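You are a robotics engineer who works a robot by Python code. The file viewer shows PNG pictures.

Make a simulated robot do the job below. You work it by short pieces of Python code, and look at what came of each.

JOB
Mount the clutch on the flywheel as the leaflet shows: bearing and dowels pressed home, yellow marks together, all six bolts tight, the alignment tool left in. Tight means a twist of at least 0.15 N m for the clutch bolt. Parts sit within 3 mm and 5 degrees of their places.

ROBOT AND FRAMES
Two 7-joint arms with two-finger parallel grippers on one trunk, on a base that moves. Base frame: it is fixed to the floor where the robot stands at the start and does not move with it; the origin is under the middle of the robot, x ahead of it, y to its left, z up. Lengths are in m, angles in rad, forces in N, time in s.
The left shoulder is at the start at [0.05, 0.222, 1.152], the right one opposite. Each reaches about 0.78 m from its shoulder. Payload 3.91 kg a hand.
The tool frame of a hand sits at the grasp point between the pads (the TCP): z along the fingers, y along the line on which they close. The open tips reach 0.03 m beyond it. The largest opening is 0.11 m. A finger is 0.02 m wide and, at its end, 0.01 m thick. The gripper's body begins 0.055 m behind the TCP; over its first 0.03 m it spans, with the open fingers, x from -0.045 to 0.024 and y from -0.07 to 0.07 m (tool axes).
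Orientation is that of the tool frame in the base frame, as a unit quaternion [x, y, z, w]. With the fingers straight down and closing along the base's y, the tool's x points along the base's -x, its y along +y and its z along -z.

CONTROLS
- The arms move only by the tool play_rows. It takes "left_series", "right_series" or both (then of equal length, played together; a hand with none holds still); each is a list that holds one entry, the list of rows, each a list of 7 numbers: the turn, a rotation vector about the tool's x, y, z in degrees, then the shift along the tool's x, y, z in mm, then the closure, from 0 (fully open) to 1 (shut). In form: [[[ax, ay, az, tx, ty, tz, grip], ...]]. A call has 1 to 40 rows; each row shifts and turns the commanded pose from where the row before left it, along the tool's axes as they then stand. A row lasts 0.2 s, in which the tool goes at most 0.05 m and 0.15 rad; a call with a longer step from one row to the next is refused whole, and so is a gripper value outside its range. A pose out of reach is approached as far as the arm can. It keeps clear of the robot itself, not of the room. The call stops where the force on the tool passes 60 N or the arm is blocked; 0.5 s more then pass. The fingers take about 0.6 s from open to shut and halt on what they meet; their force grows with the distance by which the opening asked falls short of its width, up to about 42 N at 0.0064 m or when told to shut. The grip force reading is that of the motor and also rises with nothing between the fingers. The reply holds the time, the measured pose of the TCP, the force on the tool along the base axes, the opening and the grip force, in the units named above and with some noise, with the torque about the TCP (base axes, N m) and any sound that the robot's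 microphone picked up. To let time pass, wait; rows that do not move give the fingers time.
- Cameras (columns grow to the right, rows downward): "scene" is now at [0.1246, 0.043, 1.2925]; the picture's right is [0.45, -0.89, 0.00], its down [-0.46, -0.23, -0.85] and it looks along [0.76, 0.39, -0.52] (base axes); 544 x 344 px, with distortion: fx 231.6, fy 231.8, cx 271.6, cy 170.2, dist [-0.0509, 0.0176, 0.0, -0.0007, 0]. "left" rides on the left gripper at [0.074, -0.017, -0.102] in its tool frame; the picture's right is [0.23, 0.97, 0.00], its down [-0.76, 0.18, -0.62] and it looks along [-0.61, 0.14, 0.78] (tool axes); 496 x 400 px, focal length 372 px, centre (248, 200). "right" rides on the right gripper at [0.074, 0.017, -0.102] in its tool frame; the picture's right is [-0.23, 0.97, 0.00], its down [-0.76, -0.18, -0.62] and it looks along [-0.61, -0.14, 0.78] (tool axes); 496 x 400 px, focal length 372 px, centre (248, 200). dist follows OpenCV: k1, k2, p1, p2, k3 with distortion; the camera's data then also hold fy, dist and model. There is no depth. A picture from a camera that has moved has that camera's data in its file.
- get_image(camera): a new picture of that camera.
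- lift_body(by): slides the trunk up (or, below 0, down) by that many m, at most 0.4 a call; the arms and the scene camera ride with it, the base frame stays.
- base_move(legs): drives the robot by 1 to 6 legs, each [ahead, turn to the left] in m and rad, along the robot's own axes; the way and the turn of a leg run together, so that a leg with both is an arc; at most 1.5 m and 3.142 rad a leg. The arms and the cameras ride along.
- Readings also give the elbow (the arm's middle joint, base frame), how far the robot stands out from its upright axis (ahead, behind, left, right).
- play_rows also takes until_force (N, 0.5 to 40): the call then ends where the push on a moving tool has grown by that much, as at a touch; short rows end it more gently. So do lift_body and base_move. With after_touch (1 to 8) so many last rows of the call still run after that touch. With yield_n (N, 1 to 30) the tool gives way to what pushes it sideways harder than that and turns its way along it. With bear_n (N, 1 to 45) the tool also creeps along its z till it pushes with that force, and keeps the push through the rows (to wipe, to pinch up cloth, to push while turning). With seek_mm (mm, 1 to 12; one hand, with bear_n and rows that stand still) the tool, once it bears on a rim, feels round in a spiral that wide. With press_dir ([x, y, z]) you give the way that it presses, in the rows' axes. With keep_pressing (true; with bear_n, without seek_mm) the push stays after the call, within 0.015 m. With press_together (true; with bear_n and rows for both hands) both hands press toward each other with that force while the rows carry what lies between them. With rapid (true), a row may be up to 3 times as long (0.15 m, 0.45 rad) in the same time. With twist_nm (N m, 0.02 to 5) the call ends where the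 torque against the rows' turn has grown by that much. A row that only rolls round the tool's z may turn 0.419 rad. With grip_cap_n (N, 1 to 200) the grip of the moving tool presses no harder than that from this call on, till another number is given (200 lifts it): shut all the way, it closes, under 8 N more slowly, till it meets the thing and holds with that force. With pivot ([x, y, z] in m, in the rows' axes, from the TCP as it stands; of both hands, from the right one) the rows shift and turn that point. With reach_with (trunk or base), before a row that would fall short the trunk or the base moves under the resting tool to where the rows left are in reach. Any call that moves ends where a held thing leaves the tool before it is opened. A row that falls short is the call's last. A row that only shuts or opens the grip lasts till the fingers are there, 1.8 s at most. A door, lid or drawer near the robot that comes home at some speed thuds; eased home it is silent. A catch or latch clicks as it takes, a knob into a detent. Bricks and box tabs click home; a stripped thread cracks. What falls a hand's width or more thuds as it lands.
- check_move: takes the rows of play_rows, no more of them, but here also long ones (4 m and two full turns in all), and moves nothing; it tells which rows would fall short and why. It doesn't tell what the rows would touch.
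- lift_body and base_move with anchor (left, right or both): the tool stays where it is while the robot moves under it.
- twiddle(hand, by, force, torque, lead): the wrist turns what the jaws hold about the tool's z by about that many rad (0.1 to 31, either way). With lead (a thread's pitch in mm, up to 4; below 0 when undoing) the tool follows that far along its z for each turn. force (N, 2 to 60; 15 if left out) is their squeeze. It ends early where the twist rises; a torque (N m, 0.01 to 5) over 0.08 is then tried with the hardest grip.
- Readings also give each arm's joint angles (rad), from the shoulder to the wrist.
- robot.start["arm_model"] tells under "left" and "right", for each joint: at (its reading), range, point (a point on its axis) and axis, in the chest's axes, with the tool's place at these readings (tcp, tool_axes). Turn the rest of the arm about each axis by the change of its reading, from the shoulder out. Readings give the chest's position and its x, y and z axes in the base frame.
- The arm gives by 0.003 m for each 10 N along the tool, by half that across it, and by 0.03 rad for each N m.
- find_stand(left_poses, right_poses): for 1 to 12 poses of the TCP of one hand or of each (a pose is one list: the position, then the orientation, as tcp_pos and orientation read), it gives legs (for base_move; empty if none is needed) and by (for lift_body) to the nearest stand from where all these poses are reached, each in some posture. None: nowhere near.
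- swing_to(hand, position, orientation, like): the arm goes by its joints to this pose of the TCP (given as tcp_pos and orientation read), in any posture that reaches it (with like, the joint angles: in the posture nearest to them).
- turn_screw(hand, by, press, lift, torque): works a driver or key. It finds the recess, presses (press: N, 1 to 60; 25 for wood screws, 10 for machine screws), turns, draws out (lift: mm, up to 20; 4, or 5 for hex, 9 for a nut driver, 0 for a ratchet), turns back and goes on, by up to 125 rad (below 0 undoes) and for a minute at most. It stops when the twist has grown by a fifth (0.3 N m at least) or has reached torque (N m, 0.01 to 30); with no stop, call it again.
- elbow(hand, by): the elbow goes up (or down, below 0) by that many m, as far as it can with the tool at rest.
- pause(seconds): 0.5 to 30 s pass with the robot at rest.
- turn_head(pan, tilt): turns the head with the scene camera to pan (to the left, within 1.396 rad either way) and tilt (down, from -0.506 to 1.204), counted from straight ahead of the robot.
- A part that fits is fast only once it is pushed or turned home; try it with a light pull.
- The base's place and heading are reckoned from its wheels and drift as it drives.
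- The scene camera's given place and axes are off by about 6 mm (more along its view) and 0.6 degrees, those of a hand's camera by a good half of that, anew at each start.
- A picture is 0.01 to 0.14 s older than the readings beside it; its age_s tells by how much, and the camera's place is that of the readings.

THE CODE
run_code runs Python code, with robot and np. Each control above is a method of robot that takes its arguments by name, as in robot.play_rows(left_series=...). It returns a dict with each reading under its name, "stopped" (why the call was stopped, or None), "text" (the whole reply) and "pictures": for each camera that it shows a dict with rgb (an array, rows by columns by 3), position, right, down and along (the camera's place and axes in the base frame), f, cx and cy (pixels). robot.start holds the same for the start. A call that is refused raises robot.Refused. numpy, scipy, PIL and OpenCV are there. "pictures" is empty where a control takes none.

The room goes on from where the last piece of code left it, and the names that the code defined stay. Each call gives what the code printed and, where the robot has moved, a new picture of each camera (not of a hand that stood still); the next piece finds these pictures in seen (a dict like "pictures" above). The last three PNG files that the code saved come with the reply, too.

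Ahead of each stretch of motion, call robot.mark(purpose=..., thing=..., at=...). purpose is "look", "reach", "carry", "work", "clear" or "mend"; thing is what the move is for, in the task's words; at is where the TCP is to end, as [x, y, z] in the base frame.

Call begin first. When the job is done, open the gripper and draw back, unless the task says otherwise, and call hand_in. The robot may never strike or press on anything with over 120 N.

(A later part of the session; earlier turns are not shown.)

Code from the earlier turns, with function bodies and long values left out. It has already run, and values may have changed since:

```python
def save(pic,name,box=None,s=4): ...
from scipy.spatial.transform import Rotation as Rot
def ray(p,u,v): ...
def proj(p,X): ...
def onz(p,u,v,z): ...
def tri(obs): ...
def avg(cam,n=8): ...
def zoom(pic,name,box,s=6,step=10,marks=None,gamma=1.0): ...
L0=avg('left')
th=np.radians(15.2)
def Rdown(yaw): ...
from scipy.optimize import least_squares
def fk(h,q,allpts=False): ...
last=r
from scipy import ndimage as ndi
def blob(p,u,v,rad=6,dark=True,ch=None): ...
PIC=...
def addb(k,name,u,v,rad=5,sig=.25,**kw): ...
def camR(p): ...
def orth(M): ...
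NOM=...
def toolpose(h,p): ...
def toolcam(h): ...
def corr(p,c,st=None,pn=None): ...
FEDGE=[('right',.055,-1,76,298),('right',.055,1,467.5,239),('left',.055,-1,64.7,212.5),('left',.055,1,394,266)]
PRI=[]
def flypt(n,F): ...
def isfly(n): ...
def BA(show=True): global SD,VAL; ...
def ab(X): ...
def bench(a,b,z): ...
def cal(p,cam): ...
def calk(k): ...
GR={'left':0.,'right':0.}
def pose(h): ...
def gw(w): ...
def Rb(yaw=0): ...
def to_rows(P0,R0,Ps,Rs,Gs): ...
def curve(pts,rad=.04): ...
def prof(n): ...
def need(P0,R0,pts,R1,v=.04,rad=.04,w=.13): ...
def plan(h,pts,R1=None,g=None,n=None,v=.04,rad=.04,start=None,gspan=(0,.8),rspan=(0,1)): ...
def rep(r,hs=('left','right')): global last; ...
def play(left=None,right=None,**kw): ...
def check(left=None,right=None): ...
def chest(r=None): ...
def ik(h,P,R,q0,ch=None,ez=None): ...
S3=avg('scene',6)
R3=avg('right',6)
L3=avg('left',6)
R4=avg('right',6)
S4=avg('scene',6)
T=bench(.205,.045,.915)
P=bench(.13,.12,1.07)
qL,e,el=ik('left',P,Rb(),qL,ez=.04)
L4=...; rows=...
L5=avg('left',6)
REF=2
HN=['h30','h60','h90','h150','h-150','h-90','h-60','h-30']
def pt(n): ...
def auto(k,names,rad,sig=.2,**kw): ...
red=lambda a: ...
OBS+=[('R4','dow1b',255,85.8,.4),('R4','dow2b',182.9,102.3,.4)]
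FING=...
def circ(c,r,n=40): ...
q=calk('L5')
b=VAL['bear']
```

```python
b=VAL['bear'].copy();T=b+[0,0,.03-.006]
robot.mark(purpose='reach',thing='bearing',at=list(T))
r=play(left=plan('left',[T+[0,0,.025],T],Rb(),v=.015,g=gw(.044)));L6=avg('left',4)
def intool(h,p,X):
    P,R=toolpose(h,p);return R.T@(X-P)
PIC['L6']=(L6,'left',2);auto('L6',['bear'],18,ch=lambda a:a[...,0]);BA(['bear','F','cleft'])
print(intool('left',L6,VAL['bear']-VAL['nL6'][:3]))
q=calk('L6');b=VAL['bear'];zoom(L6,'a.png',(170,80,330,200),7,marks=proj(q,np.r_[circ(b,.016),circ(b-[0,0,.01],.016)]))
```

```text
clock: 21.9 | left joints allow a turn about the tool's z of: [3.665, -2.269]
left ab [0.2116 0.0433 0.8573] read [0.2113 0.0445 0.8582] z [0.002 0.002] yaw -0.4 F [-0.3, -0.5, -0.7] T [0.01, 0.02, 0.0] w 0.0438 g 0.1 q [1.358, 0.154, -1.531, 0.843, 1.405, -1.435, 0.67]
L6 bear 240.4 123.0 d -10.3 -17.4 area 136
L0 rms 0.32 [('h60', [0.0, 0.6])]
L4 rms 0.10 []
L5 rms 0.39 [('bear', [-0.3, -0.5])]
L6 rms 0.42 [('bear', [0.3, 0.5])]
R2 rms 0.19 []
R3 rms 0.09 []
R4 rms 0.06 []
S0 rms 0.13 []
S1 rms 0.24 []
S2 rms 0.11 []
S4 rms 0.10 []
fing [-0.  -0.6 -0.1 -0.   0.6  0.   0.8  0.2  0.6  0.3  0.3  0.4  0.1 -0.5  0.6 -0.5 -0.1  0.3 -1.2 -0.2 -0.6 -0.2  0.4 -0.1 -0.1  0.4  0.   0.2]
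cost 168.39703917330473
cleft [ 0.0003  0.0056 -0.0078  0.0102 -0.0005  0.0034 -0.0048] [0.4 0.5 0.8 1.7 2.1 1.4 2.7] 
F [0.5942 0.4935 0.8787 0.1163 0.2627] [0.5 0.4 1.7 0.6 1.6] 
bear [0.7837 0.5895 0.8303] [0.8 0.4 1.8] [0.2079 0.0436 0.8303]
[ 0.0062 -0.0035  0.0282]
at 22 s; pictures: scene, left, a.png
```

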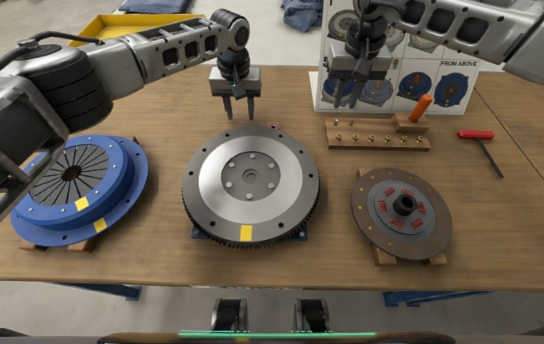

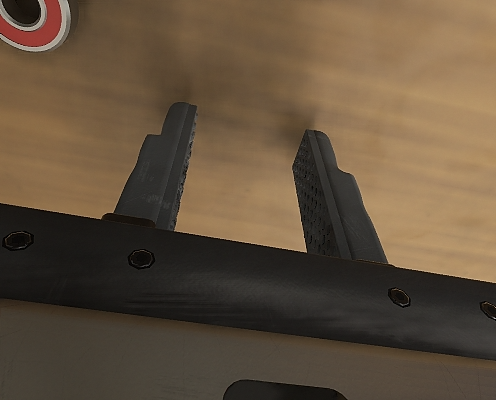

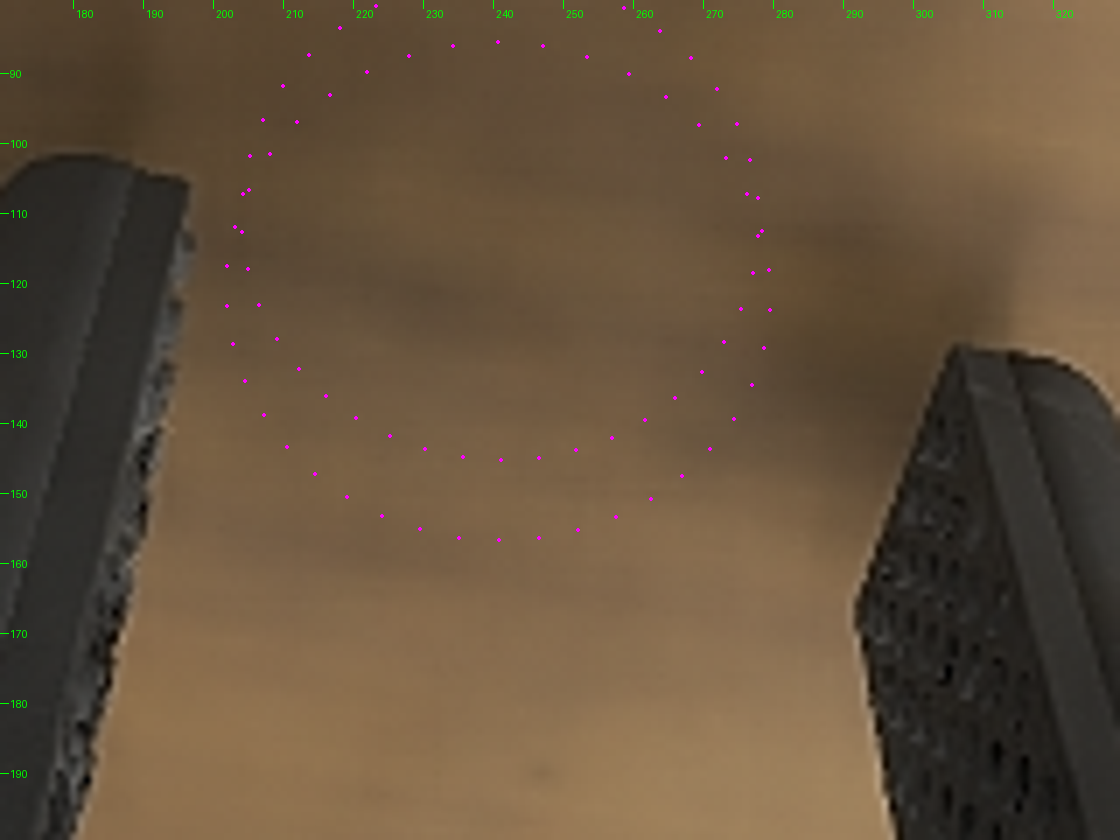

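```python
OBS[:]=[o for o in OBS if o[0]!='L6'];BA(['bear','F','cleft'])
print(last['text'])
P,R=toolpose('left',L5);g=GR['left'];GR['left']=gw(.05)
print(np.array(plan('left',[T+[0,0,.025],T],Rb(),v=.015,g=gw(.044),start=(P,Rot.from_matrix(R)))));GR['left']=g
S6=avg('scene',6);L6=avg('left',6)
zoom(S6,'a.png',(205,60,305,145),11);save(L6,'b.png',None,2.5);save(L5,'c.png',None,2.5)
```

```text
L0 rms 0.08 []
L4 rms 0.08 []
L5 rms 0.02 []
R2 rms 0.07 []
R3 rms 0.06 []
R4 rms 0.02 []
S0 rms 0.07 []
S1 rms 0.19 []
S2 rms 0.12 []
S4 rms 0.07 []
fing [-0.1 -0.6 -0.  -0.1  0.   0.   0.1  0.1  0.3  0.  -0.1  0.2  0.3 -0.1  0.4 -0.3  0.   0.3 -0.7  0.1 -0.5 -0.   0.3 -0.1 -0.3  0.3 -0.   0.2]
cost 16.96334138467771
cleft [-0.0009  0.0034 -0.0084 -0.0025  0.0067  0.0018 -0.0014] [0.4 0.5 0.8 1.9 2.3 1.4 2.7] 
F [0.5942 0.4952 0.8808 0.1165 0.2615] [0.5 0.4 1.8 0.6 1.6] 
bear [0.7858 0.5928 0.8314] [0.9 0.5 1.8] [0.2103 0.0447 0.8314]
clock: 21.9
left_tcp_pos: [0.7868, 0.5928, 0.8582]
left_orientation: [-0.127, 0.992, 0.001, 0.001]
left_ft_force: [-0.3, -0.5, -0.7]
left_torque: [0.01, 0.02, 0.0]
left_gripper_width: 0.0438
left_grasp_force: 0.1
left_joint angles: [1.358, 0.154, -1.531, 0.843, 1.405, -1.435, 0.67]
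left_elbow: [0.5189, 0.6889, 1.0882]
right_tcp_pos: [0.8215, 0.346, 0.9308]
right_orientation: [-0.131, 0.991, 0.001, 0.0]
right_ft_force: [0.4, 0.5, -0.6]
right_torque: [0.03, 0.01, -0.02]
right_gripper_width: 0.0239
right_grasp_force: 0.1
right_joint angles: [1.489, 0.522, -1.543, 1.297, -1.635, 1.538, -2.346]
right_elbow: [0.6633, 0.1058, 1.1318]
left joints allow a turn about the tool's z of: [3.665, -2.269]
trunk travel left (down, up): [-0.394, 0.088]
robot x, y, heading: [0.2574, 0.3544, 0.286]
stands out: [0.62, 0.293, 0.312, 0.417]
chest position: [0.261, 0.3565, 1.1528]
chest axes: [[0.9604, 0.2785, 0.0], [-0.2785, 0.9604, 0.0], [0.0, 0.0, 1.0]]
head pan, tilt: [0.0, 0.981]
[[ 0.0043 -0.0158  0.0062 -0.6891 -0.0579  2.7189  0.5487]
 [ 0.0114 -0.0421  0.0165 -1.8357 -0.1537  7.2508  0.5574]
 [ 0.0185 -0.0684  0.0269 -2.893  -0.2401 11.8046  0.5714]
 [ 0.0213 -0.079   0.031  -2.3431 -0.1941 13.8222  0.5877]
 [ 0.0185 -0.0684  0.0269 -0.6026 -0.0523 12.134   0.6   ]
 [ 0.0114 -0.0421  0.0165 -0.0076 -0.002   7.4812  0.6   ]
 [ 0.0043 -0.0158  0.0062 -0.0008 -0.0002  2.8054  0.6   ]]
at 22 s; pictures: a.png, b.png, c.png
```

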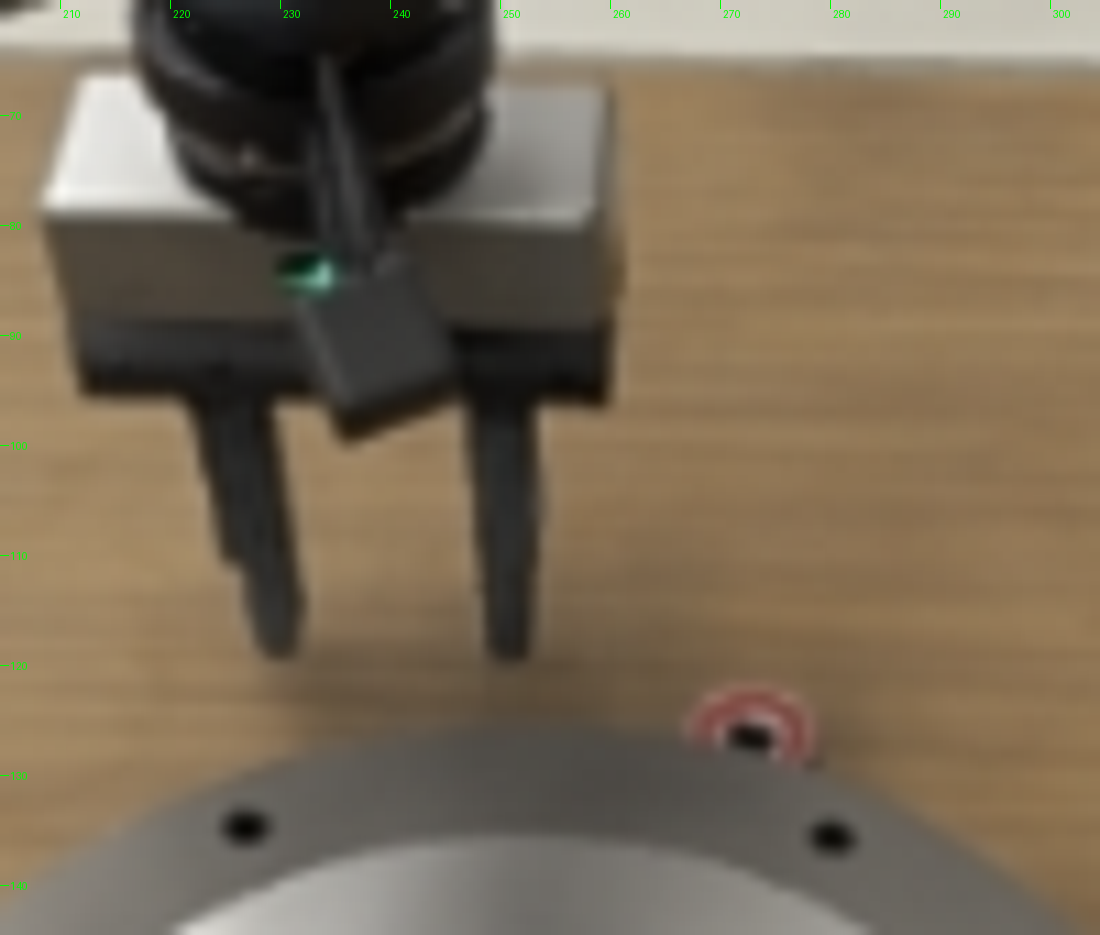

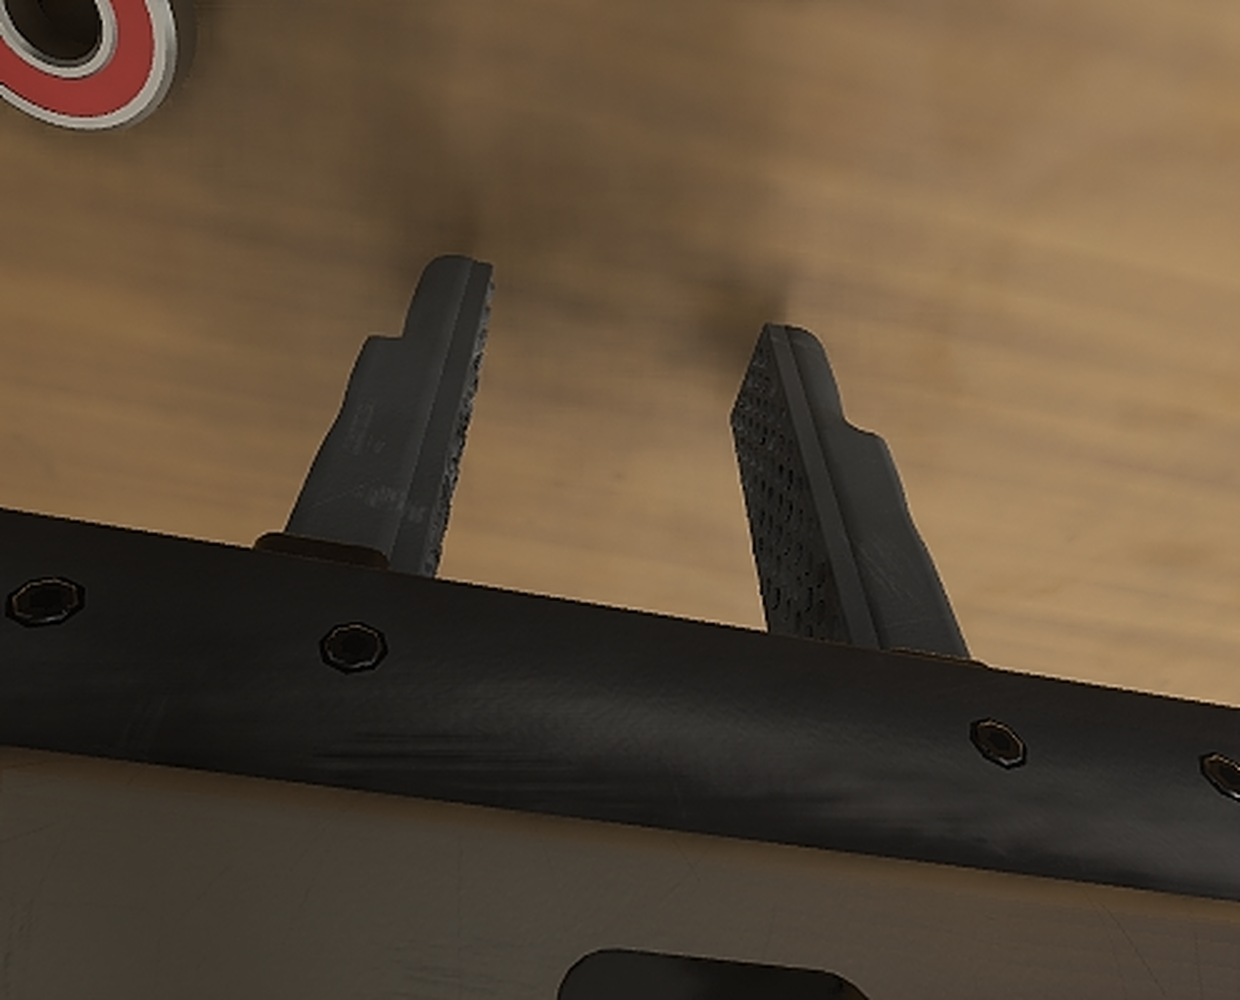

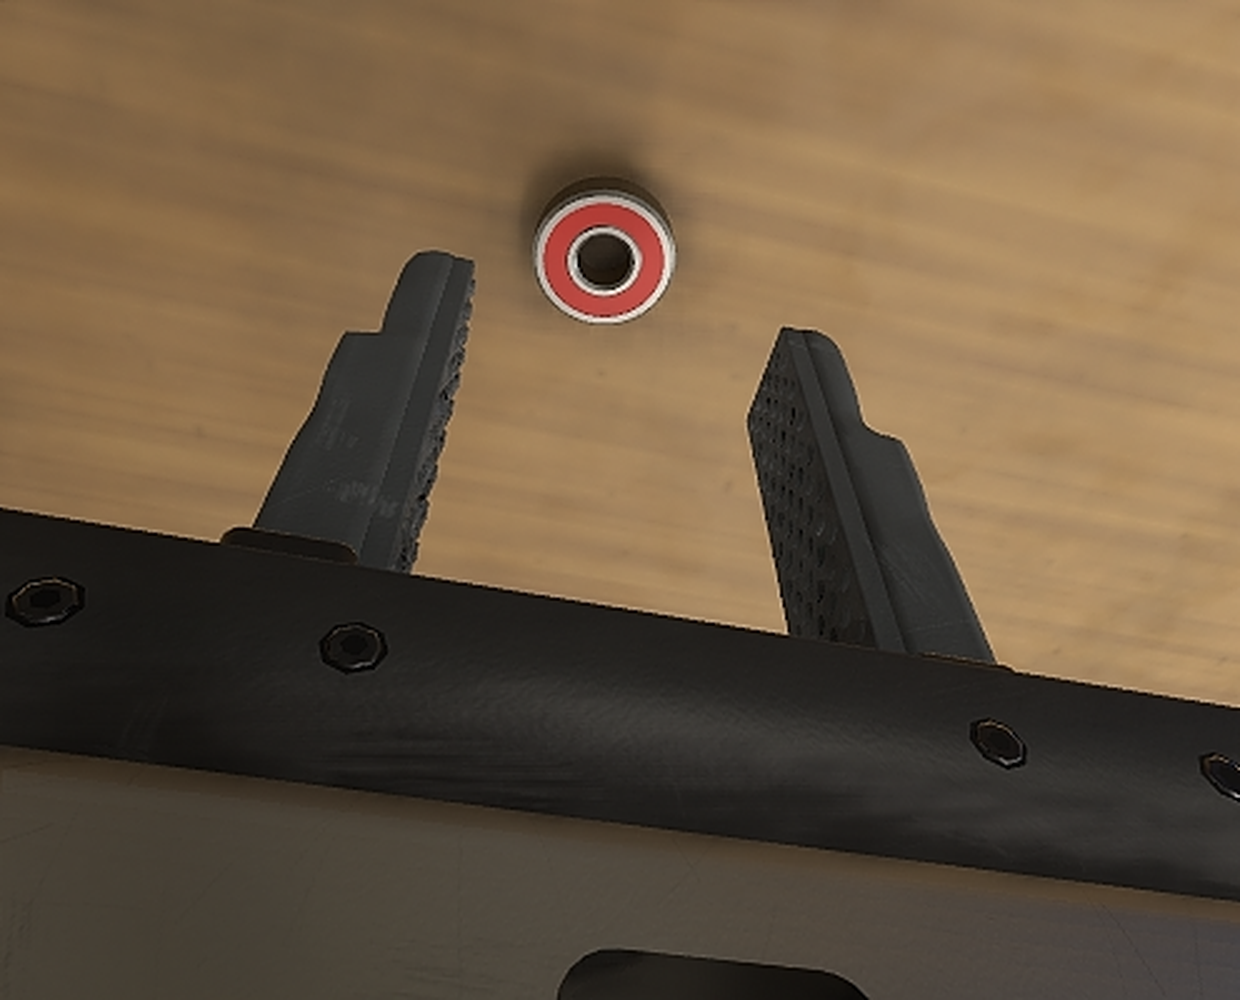

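```python
def fitcirc(Pts):
    f=lambda x:np.hypot(Pts[:,0]-x[0],Pts[:,1]-x[1])-x[2]
    m=Pts[:,:2].mean(0);s=least_squares(f,[*m,np.hypot(*(Pts[:,:2]-m).T).mean()],loss='soft_l1',f_scale=.0002);return s.x,np.std(s.fun)
def edgefit(q,c,r,ch,sign,span=.002,angs=None,it=2,thr=0):
    g=ch(q['rgb'].astype(float));c=np.array(c,float)
    angs=np.arange(0,360,6) if angs is None else angs
    for _ in range(it):
        E=[];S=[]
        for a in np.radians(angs)+VAL['F'][4]:
            rr=np.linspace(r-span,r+span,61);X=c+np.outer(rr,[np.cos(a),np.sin(a),0]);uv=proj(q,X)
            if uv.min()<0 or uv[:,0].max()>g.shape[1]-1 or uv[:,1].max()>g.shape[0]-1: continue
            v=ndi.map_coordinates(g,[uv[:,1],uv[:,0]],order=1);d=sign*ndi.gaussian_filter1d(v,3,order=1);i=d.argmax()
            if 2<i<58 and d[i]>thr:E.append(X[i]);S.append(d[i])
        E=np.array(E);S=np.array(S);E=E[S>.4*np.median(S)];x,sd=fitcirc(E);c[:2]=x[:2];r=x[2]
    return c,r,sd,E
q=cal(L6,'left');b0=onz(q,22,3,.8314);print(ab(b0),ab(onz(cal(S6,'scene'),272.6,126.4,.8314)))
c5,r5,sd,E=edgefit(calk('L5'),VAL['bear'],.0135,red,1);print(ab(c5),r5,sd)
c,rr,sd,E=edgefit(q,b0,.0135,red,1);print(ab(c),rr,sd,len(E))
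P,R=pose('left');T=c+[0,0,.05]
robot.mark(purpose='mend',thing='bearing, which slid aside',at=list(c+[0,0,.024]))
rows=plan('left',[P+[0,0,.03],T+[0,0,.01],T],Rb(),v=.025,rad=.025,g=gw(.05),gspan=(0,.01));check(left=rows)
```

```text
[ 0.1768 -0.0402  0.8314] [ 0.1763 -0.0411  0.8314]
[0.2106 0.0445 0.8314] 0.013221818507879304 7.264898933329537e-05
[ 0.1777 -0.0411  0.8314] 0.013026342075884599 2.0872583216872074e-05 24
every row is in reach
at 22 s; pictures: scene
```

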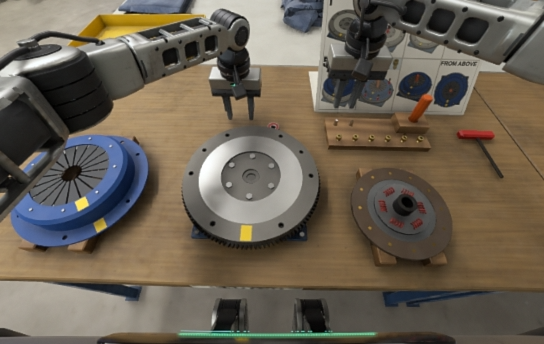

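```python
r=play(left=rows);L7=avg('left',4);q=cal(L7,'left')
c,rr,sd,E=edgefit(q,c,.0132,red,1);print(ab(c),rr,sd,len(E),intool('left',L7,c))
```

```text
clock: 23.7 | left joints allow a turn about the tool's z of: [3.84, -2.094]
left ab [ 0.1773 -0.0395  0.8816] read [ 0.1762 -0.0406  0.8824] z [ 0.005 -0.004] yaw 0.1 F [-0.2, -0.3, -0.3] T [0.0, 0.02, 0.01] w 0.0501 g 0.1 q [1.395, 0.033, -1.545, 0.941, 1.417, -1.477, 0.892]
[ 0.1779 -0.041   0.8314] 0.013212357821220756 5.6877670992299495e-05 60 [-0.0004 -0.0013  0.0502]
at 24 s; pictures: scene, left
```

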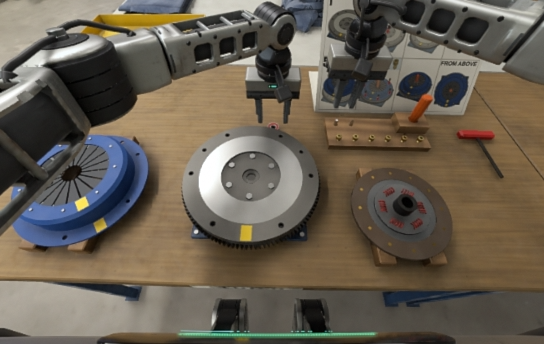

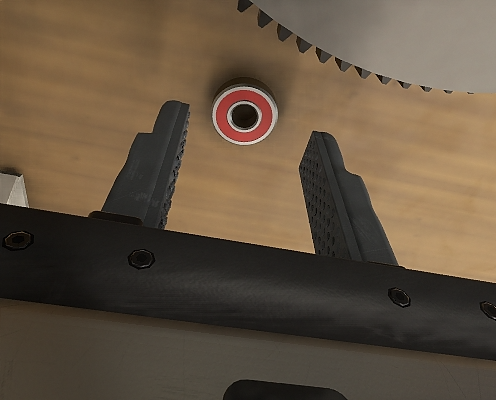

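```python
T=c+[0,0,.024]
robot.mark(purpose='reach',thing='bearing',at=list(T))
r=play(left=plan('left',[T],None,v=.008));L8=avg('left',4);q=cal(L8,'left')
c,rr,sd,E=edgefit(q,c,.0132,red,1);it=intool('left',L8,c);print(ab(c),rr,sd,len(E),it)
def grip(h,w,**kw): return play(**{h:[[0,0,0,0,0,0,gw(w)]]},**kw)
if sd<2e-4 and np.hypot(*it[:2])<.003 and it[2]<.0262:
    r=grip('left',0);L9=avg('left',4);q=cal(L9,'left')
    c,rr,sd,E=edgefit(q,c,.0132,red,1);it=intool('left',L9,c);print(ab(c),rr,sd,len(E),it)
```

```text
clock: 25.1 | left joints allow a turn about the tool's z of: [3.84, -2.094]
left ab [ 0.1783 -0.0421  0.8535] read [ 0.1776 -0.0418  0.8552] z [ 0.006 -0.004] yaw 0.1 F [0.0, -0.3, 0.3] T [-0.01, 0.01, -0.01] w 0.0501 g 0.0 q [1.347, 0.009, -1.557, 0.883, 1.389, -1.431, 0.866]
[ 0.1767 -0.0425  0.8314] 0.013057481423283153 6.707283484127118e-05 60 [ 0.0017 -0.0002  0.0221]
clock: 26.1 | left_mean force: [-0.12, 0.11, -0.03] | right_mean force: [0.04, -0.3, -0.34] | left joints allow a turn about the tool's z of: [3.84, -2.094]
left ab [ 0.1783 -0.0426  0.8534] read [ 0.1775 -0.0423  0.8551] z [ 0.006 -0.005] yaw 0.1 F [-0.4, -0.7, 0.3] T [0.0, 0.01, 0.0] w 0.0303 g 41.7 q [1.347, 0.007, -1.555, 0.881, 1.389, -1.431, 0.864]
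[ 0.1767 -0.0431  0.8314] 0.013064336605673072 6.652682986909936e-05 60 [ 0.0018 -0.0003  0.022 ]
at 26 s; pictures: scene, left
```

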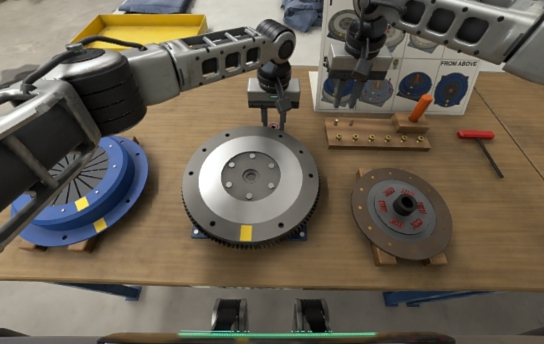

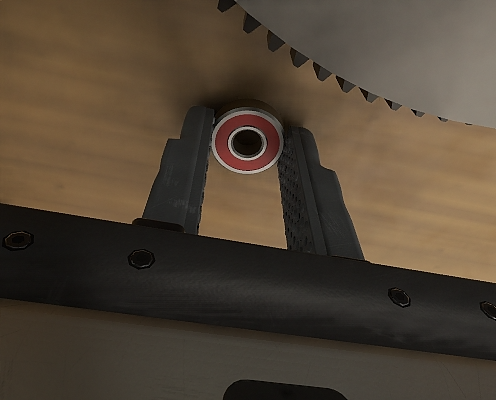

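```python
def rpose(h,r=None):
    r=r or last;return np.array(r[h+'_tcp_pos']),Rot.from_quat(r[h+'_orientation'])
campose=pose
for h in('left','right'):
    P,R=campose(h);P2,R2_=rpose(h);print(h,(P2-P)*1000,(R2_*R.inv()).as_rotvec()*1000,R2_.apply([0,0,1]))
    c_,Rc=chest();a_,b_=fk(h,last[h+'_joint angles']);print(' fk',(c_+Rc@a_-P2)*1000,(Rot.from_matrix(Rc@b_)*R2_.inv()).as_rotvec()*1000)
pose=rpose
LOG=[]
def rep(r,hs=('left','right')):
    global last;last=r;LOG.append({k:v for k,v in r.items() if k!='pictures'})
    skip=('left_','right_','trunk','robot x','stands','chest','head')
    print(' | '.join(l for l in r['text'].split('\n') if (not l.startswith(skip) or ('mean' in l and l.startswith(tuple(hs)))) ))
    for h in hs:
        P,R=pose(h);e=np.degrees((R*Rb().inv()).as_rotvec());Pc,Rc=campose(h)
        print('  ',h,'ab',ab(P),'cam-d',((ab(Pc)-ab(P))*1000).round(1),'z',R.apply([0,0,1])[:2].round(3),Rc.apply([0,0,1])[:2].round(3),'yaw %.1f'%e[2],'F',r[h+'_ft_force'],'T',r[h+'_torque'],'w',r[h+'_gripper_width'],'g',r[h+'_grasp_force'],'q',r[h+'_joint angles'])
def shot(h,n=4):
    p=avg(h,n)
    if h=='scene':return p
    p['given']={k:p[k] for k in('position','right','down','along')};P,R=pose(h);R=R.as_matrix();M=R@NOM[h][1]
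    p.update(position=P+R@NOM[h][0],right=M[:,0],down=M[:,1],along=M[:,2]);p['w']=last[h+'_gripper_width'];return p
L9=shot('left')
P,R=pose('left');T=bench(0,0,.93)
robot.mark(purpose='carry',thing='bearing',at=list(bench(0,0,.905)))
r=play(left=plan('left',[np.r_[P[:2],.95],bench(0,0,.95),T],Rb(),v=.035,rad=.03));L10=shot('left');S10=shot('scene')
save(L10,'a.png',None,2.5)
```

```text
left [-0.8592  0.1112  1.7401] [-2.3957 -0.6472  0.4028] [ 0.007  -0.0071 -0.9999]
 fk [1.8846 1.0178 0.619 ] [ 1.4834  0.1626 -0.7051]
right [ 0.8512 -0.6861 -0.1921] [-0.3184  1.3862  1.337 ] [-0.0003  0.002  -1.    ]
 fk [1.2322 0.5671 0.2223] [-0.8924 -0.3834 -1.2498]
clock: 28.7 | left joints allow a turn about the tool's z of: [4.363, -1.571]
   left ab [0.0005 0.0015 0.9322] cam-d [-0.2 -0.9 -1.8] z [-0.002  0.002] [-0.003  0.   ] yaw 0.1 F [-0.5, -0.6, -0.6] T [0.04, -0.06, -0.03] w 0.0302 g 42.7 q [1.429, 0.431, -1.524, 1.953, 1.45, -1.609, 1.497]
at 29 s; pictures: scene, left, a.png
```

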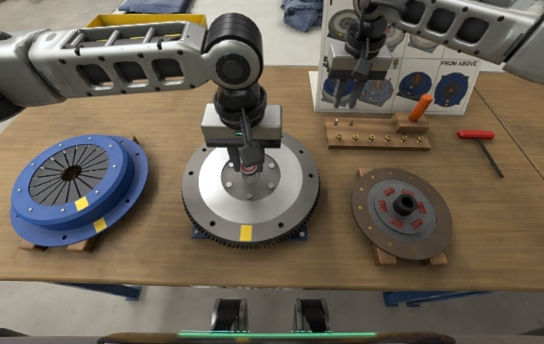

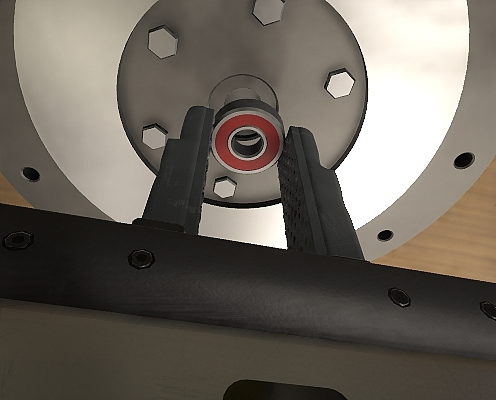

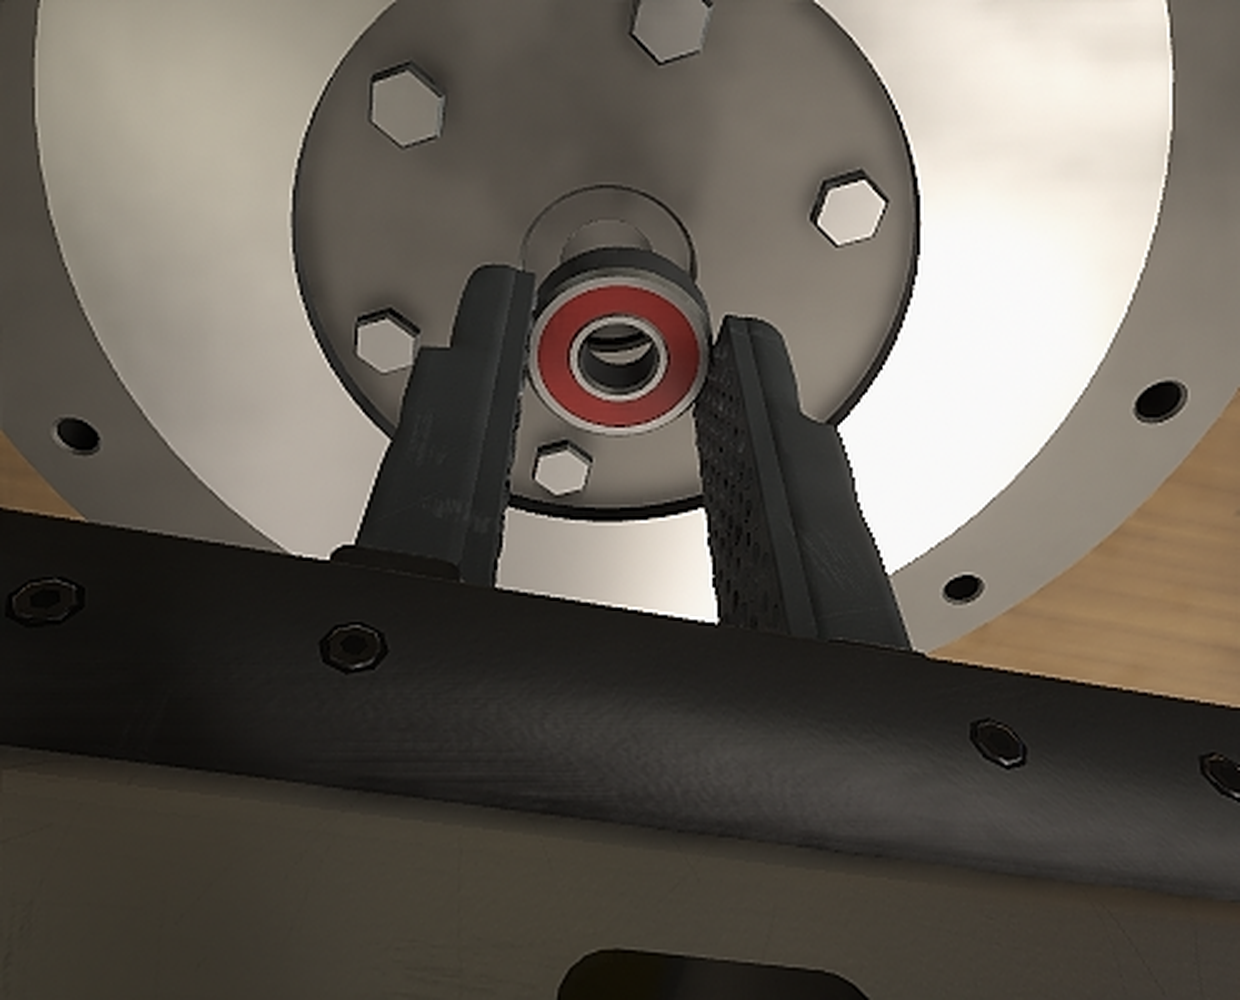

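```python
import inspect
NS=np.array([.0007]*3+[.0018]*3)
def BA(show=True,verbose=False):
    global VAL,SD
    blocks={}
    for c in('left','right'): blocks['c'+c]=(np.zeros(7),np.array([.003,.003,.008,.005,.005,.005,.003]))
    blocks['cscene']=(np.zeros(7),np.array([.005,.005,.012,.008,.008,.008,.003]))
    blocks['fing']=(np.array([0.0005,.01,.03,0]),np.array([.0005,.001,.0006,.02]))
    used=sorted({o[0] for o in OBS})
    for s in {PIC[k][2] for k in used}-{REF}: blocks['st%d'%s]=(np.zeros(3),np.array([.02,.02,.03]))
    for k in used: blocks['n'+k]=(np.zeros(6),NS)
    blocks['F']=(np.array([.594,.495,.881,.116,th]),np.array([1,1,1,.003,1.]))
    for n in sorted({o[1] for o in OBS}):
        if not isfly(n):
            ob=[(PIC[o[0]][0],o[2],o[3]) for o in OBS if o[1]==n]
            blocks[n]=(VAL[n].copy() if n in VAL else tri(ob)[0] if len(ob)>1 else onz(*ob[0],.86),np.ones(3)*.2)
    keys=list(blocks);idx={};i=0
    for k in keys: idx[k]=slice(i,i+len(blocks[k][0]));i=idx[k].stop
    x0=np.concatenate([blocks[k][0] for k in keys]);sg=np.concatenate([blocks[k][1] for k in keys])
    byp={k:[o for o in OBS if o[0]==k] for k in used}
    def res(x,verbose=False):
        V={k:x[idx[k]] for k in keys};out=[(x-x0)/sg]
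        for k in used:
            p,c,s=PIC[k];q=corr(p,V['c'+c],V.get('st%d'%s),V['n'+k])
            X=np.array([flypt(o[1],V['F']) if isfly(o[1]) else V[o[1]] for o in byp[k]])
            e=np.atleast_2d(proj(q,X))-np.array([o[2:4] for o in byp[k]]);out.append((e/np.array([o[4] for o in byp[k]])[:,None]).ravel())
            bad=[(o[1],ee.round(1).tolist()) for o,ee in zip(byp[k],e) if np.abs(ee).max()>2.2*o[4]]
            if verbose and bad: print(k,bad)
        g,w,z,tp=V['fing'];TC={h:corr(toolcam(h),V['c'+h]) for h in NOM}
        e=np.array([proj(TC[h],np.array([sx*w,sy*(hw+g),z]))-[u,v] for h,hw,sy,sx,u,v in FING]).ravel();out.append(e/.6)
        for h,hw,sy,u,v in FEDGE:
            a,b=proj(TC[h],np.array([[-w,sy*(hw+g),z],[-w-tp*.05,sy*(hw+g),z-.05]]));d=(b-a)/np.linalg.norm(b-a);out.append([(d[0]*(v-a[1])-d[1]*(u-a[0]))/.7])
        for f in PRI: out.append(np.atleast_1d(f(V)))
        return np.concatenate(out)
    s=least_squares(res,x0,x_scale=np.minimum(sg,.01),method='lm')
    sd=np.sqrt(np.diag(np.linalg.inv(s.jac.T@s.jac)))
    VAL={k:s.x[idx[k]] for k in keys};SD={k:sd[idx[k]] for k in keys}
    res(s.x,True);print('cost',s.cost)
    for k in keys:
        if (k[0]!='n' and show is True) or (show is not True and k in show): print(k,VAL[k],(SD[k]*1000).round(1), ab(VAL[k]) if len(VAL[k])==3 and k[:2]!='st' else '')
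PIC['L10']=(L10,'left',2);auto('L10',['h-60','h30','h60'],16);BA(['F','cleft','cright','fing','nL10','dow1','bear'])
q=calk('L10');P,R=pose('left');gray=lambda a:a.mean(2)
for z in (.023,.024,.025):
    c,rr,sd,E=edgefit(q,P+R.apply([0,0,z]),.0132,red,1);print('bearing',z,ab(c),rr,sd)
c,rr,sd,E=edgefit(q,bench(0,0,VAL['F'][2]),.056,gray,1,span=.004);print('recess',ab(c),rr,sd,len(E))
zf=VAL['F'][2]
zoom(L10,'a.png',(190,60,305,185),9,marks=proj(q,np.r_[circ(bench(0,0,zf-.006),.0165),circ(P+R.apply([0,0,.034]),.016),circ(P+R.apply([0,0,.0245]),.016)]))
q=calk('S4');zoom(S4,'b.png',(215,145,285,205),16,marks=proj(q,np.r_[circ(bench(0,0,zf-.006),.0165),circ(bench(0,0,zf),.056),circ(bench(0,0,zf-.011),.009)]))
q=calk('L0');zoom(L0,'c.png',(225,160,335,255),10,marks=proj(q,np.r_[circ(bench(0,0,zf-.006),.0165),circ(bench(0,0,zf),.056),circ(bench(0,0,zf-.011),.009)]))
```

```text
L10 h-60 30.7 173.4 d -0.7 -0.0 area 152
L10 h30 301.0 248.7 d 5.6 -21.6 area 13
L10 h60 384.7 234.8 d 0.7 -0.3 area 111
L0 [('h-150', [-0.9, 1.3]), ('h150', [1.2, 1.4]), ('h-90', [-0.1, -1.7]), ('h60', [-0.2, -2.4])]
L10 [('h-60', [1.6, -1.6]), ('h30', [-3.7, 9.8]), ('h60', [1.5, -7.1])]
cost 2897.034639039415
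cleft [ 0.0007 -0.0099 -0.007  -0.0864 -0.003  -0.002  -0.0117] [0.4 0.5 0.8 2.3 2.6 1.3 2.6] 
cright [-0.0006 -0.0016  0.0061 -0.0131  0.0036  0.0012 -0.0024] [0.3 0.5 0.8 2.2 2.2 1.3 2.4] 
fing [ 0.0009  0.0098  0.0299 -0.0362] [0.1 0.1 0.6 4.8] 
nL10 [-0.0018 -0.0022 -0.0008  0.0204 -0.0327 -0.0047] [0.5 0.5 0.6 1.5 1.6 1.5] 
F [0.596  0.496  0.8896 0.1153 0.259 ] [0.6 0.5 1.4 0.5 1.8] 
bear [0.7952 0.5968 0.8324] [1.5 0.8 2.2] [0.2184 0.0465 0.8324]
dow1 [0.8229 0.3516 0.8615] [1.2 0.6 1.7] [ 0.1823 -0.1977  0.8615]
bearing 0.023 [0.0011 0.0007 0.9092] 0.013827330394423841 0.0003471387733327617
bearing 0.024 [0.0018 0.0008 0.9082] 0.01390517909890415 0.0003039577799949152
bearing 0.025 [0.0024 0.001  0.9072] 0.013970837914939326 0.0002589744053596693
recess [ 0.0023 -0.0013  0.8896] 0.05604945651016733 0.0010751379812104327 34
at 29 s; pictures: a.png, b.png, c.png
```

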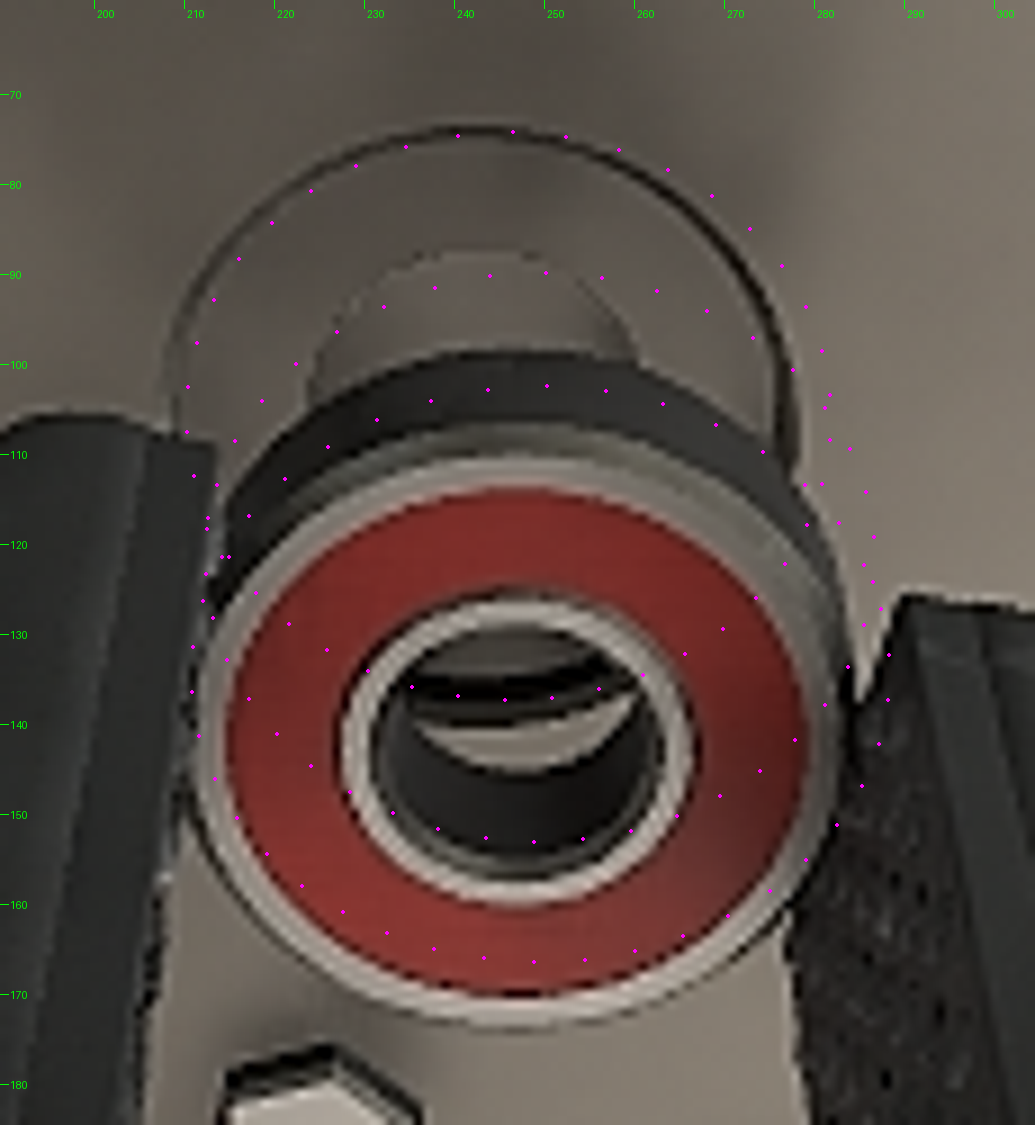

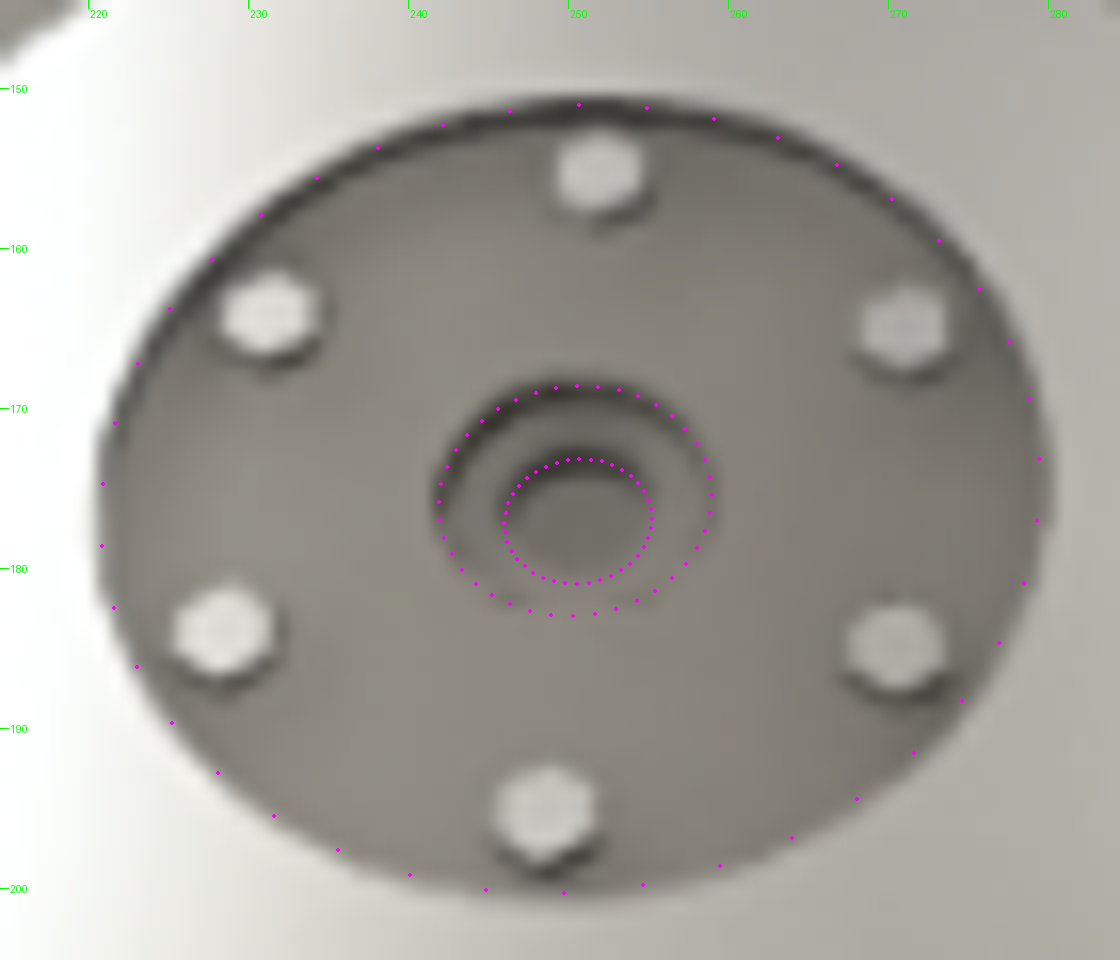

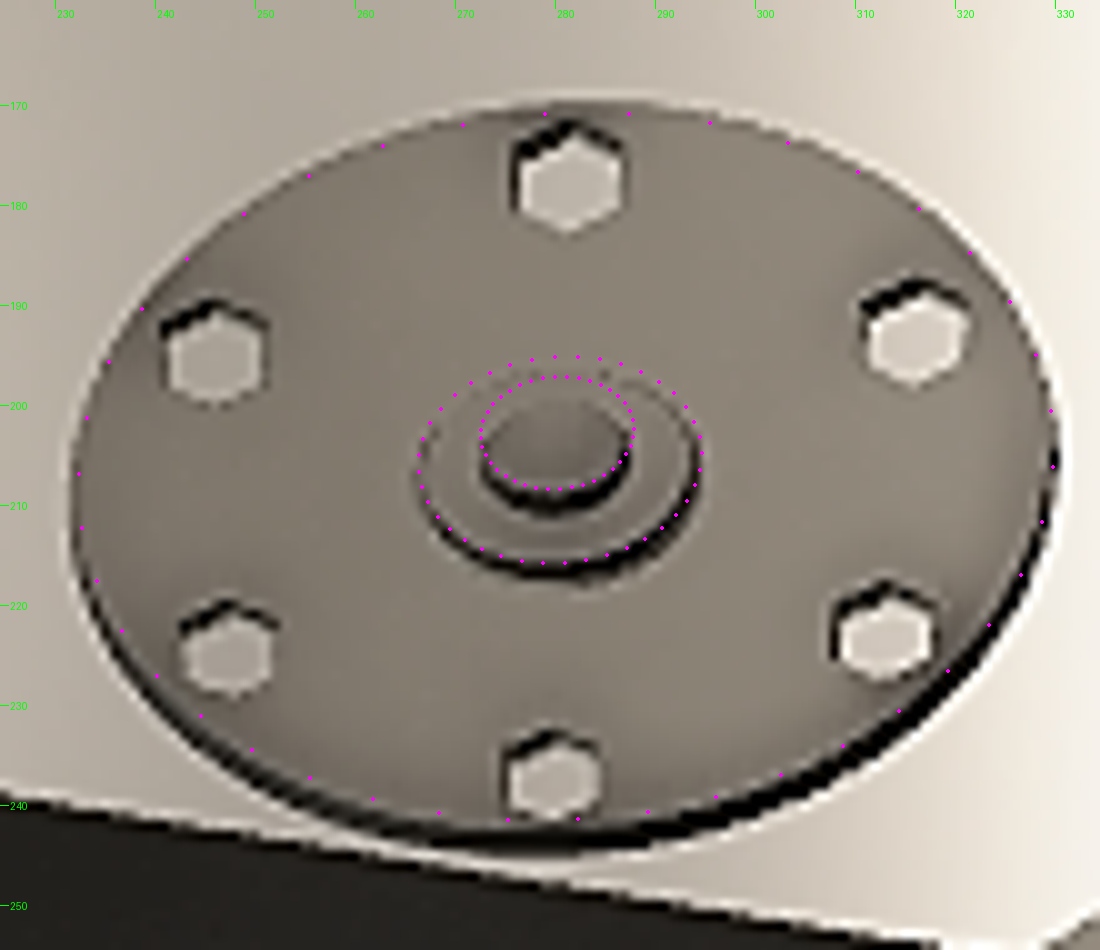

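```python
OBS[:]=[o for o in OBS if not(o[0]=='L10' and o[1]=='h30')];addb('L10','h90',464,160,18)
BA(['F','cleft','cright','fing','nL10','dow1','bear'])
q=calk('L10');P,R=pose('left');P=P+VAL['nL10'][:3]
for z in (.023,.024,.025):
    c,rr,sd,E=edgefit(q,P+R.apply([0,0,z]),.0132,red,1);print('bearing',z,ab(c),rr,sd)
zf=VAL['F'][2]
c,rr,sd,E=edgefit(q,bench(0,0,zf),.057,gray,1,span=.003);print('recess',ab(c),rr,sd,len(E))
zoom(L10,'a.png',(190,60,305,185),9,marks=proj(q,np.r_[circ(bench(0,0,zf-.006),.0165),circ(P+R.apply([0,0,.034]),.016),circ(P+R.apply([0,0,.0245]),.016)]))
q=calk('S4');zoom(S4,'b.png',(215,145,285,205),16,marks=proj(q,np.r_[circ(bench(0,0,zf-.006),.0165),circ(bench(0,0,zf),.056),circ(bench(0,0,zf-.011),.009)]))
q=calk('L0');zoom(L0,'c.png',(225,160,335,255),10,marks=proj(q,np.r_[circ(bench(0,0,zf-.006),.0165),circ(bench(0,0,zf),.056),circ(bench(0,0,zf-.011),.009)]))
```

```text
L10 h90 463.27 160.07 211.6
cost 11.662415730503666
cleft [-0.0007  0.0033 -0.0086 -0.0029  0.0054  0.0017 -0.0004] [0.4 0.5 0.8 2.3 2.5 1.3 2.5] 
cright [ 0.     -0.0001  0.0072 -0.     -0.0004 -0.002   0.0002] [0.3 0.5 0.8 2.2 2.2 1.3 2.4] 
fing [0.0009 0.0096 0.0301 0.0006] [0.1 0.1 0.6 4.8] 
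nL10 [ 0.0002  0.     -0.0002  0.0003  0.0002 -0.0007] [0.5 0.5 0.6 1.5 1.6 1.5] 
F [0.5939 0.4948 0.8812 0.1163 0.2622] [0.6 0.5 1.4 0.5 1.7] 
bear [0.786  0.5928 0.8309] [1.2 0.7 2. ] [0.211  0.0448 0.8309]
dow1 [0.8242 0.3501 0.8515] [1.2 0.6 1.7] [ 0.1849 -0.1995  0.8515]
bearing 0.023 [-0.0002  0.0016  0.909 ] 0.013160914590892654 7.310885490240607e-05
bearing 0.024 [0.0004 0.0018 0.908 ] 0.013259197562409255 7.218000089666236e-05
bearing 0.025 [0.001  0.0019 0.907 ] 0.013356963873424117 7.304193017902997e-05
recess [ 0.0003 -0.0003  0.8812] 0.05775495438099974 8.364373273003778e-05 36
at 29 s; pictures: a.png, b.png, c.png
```

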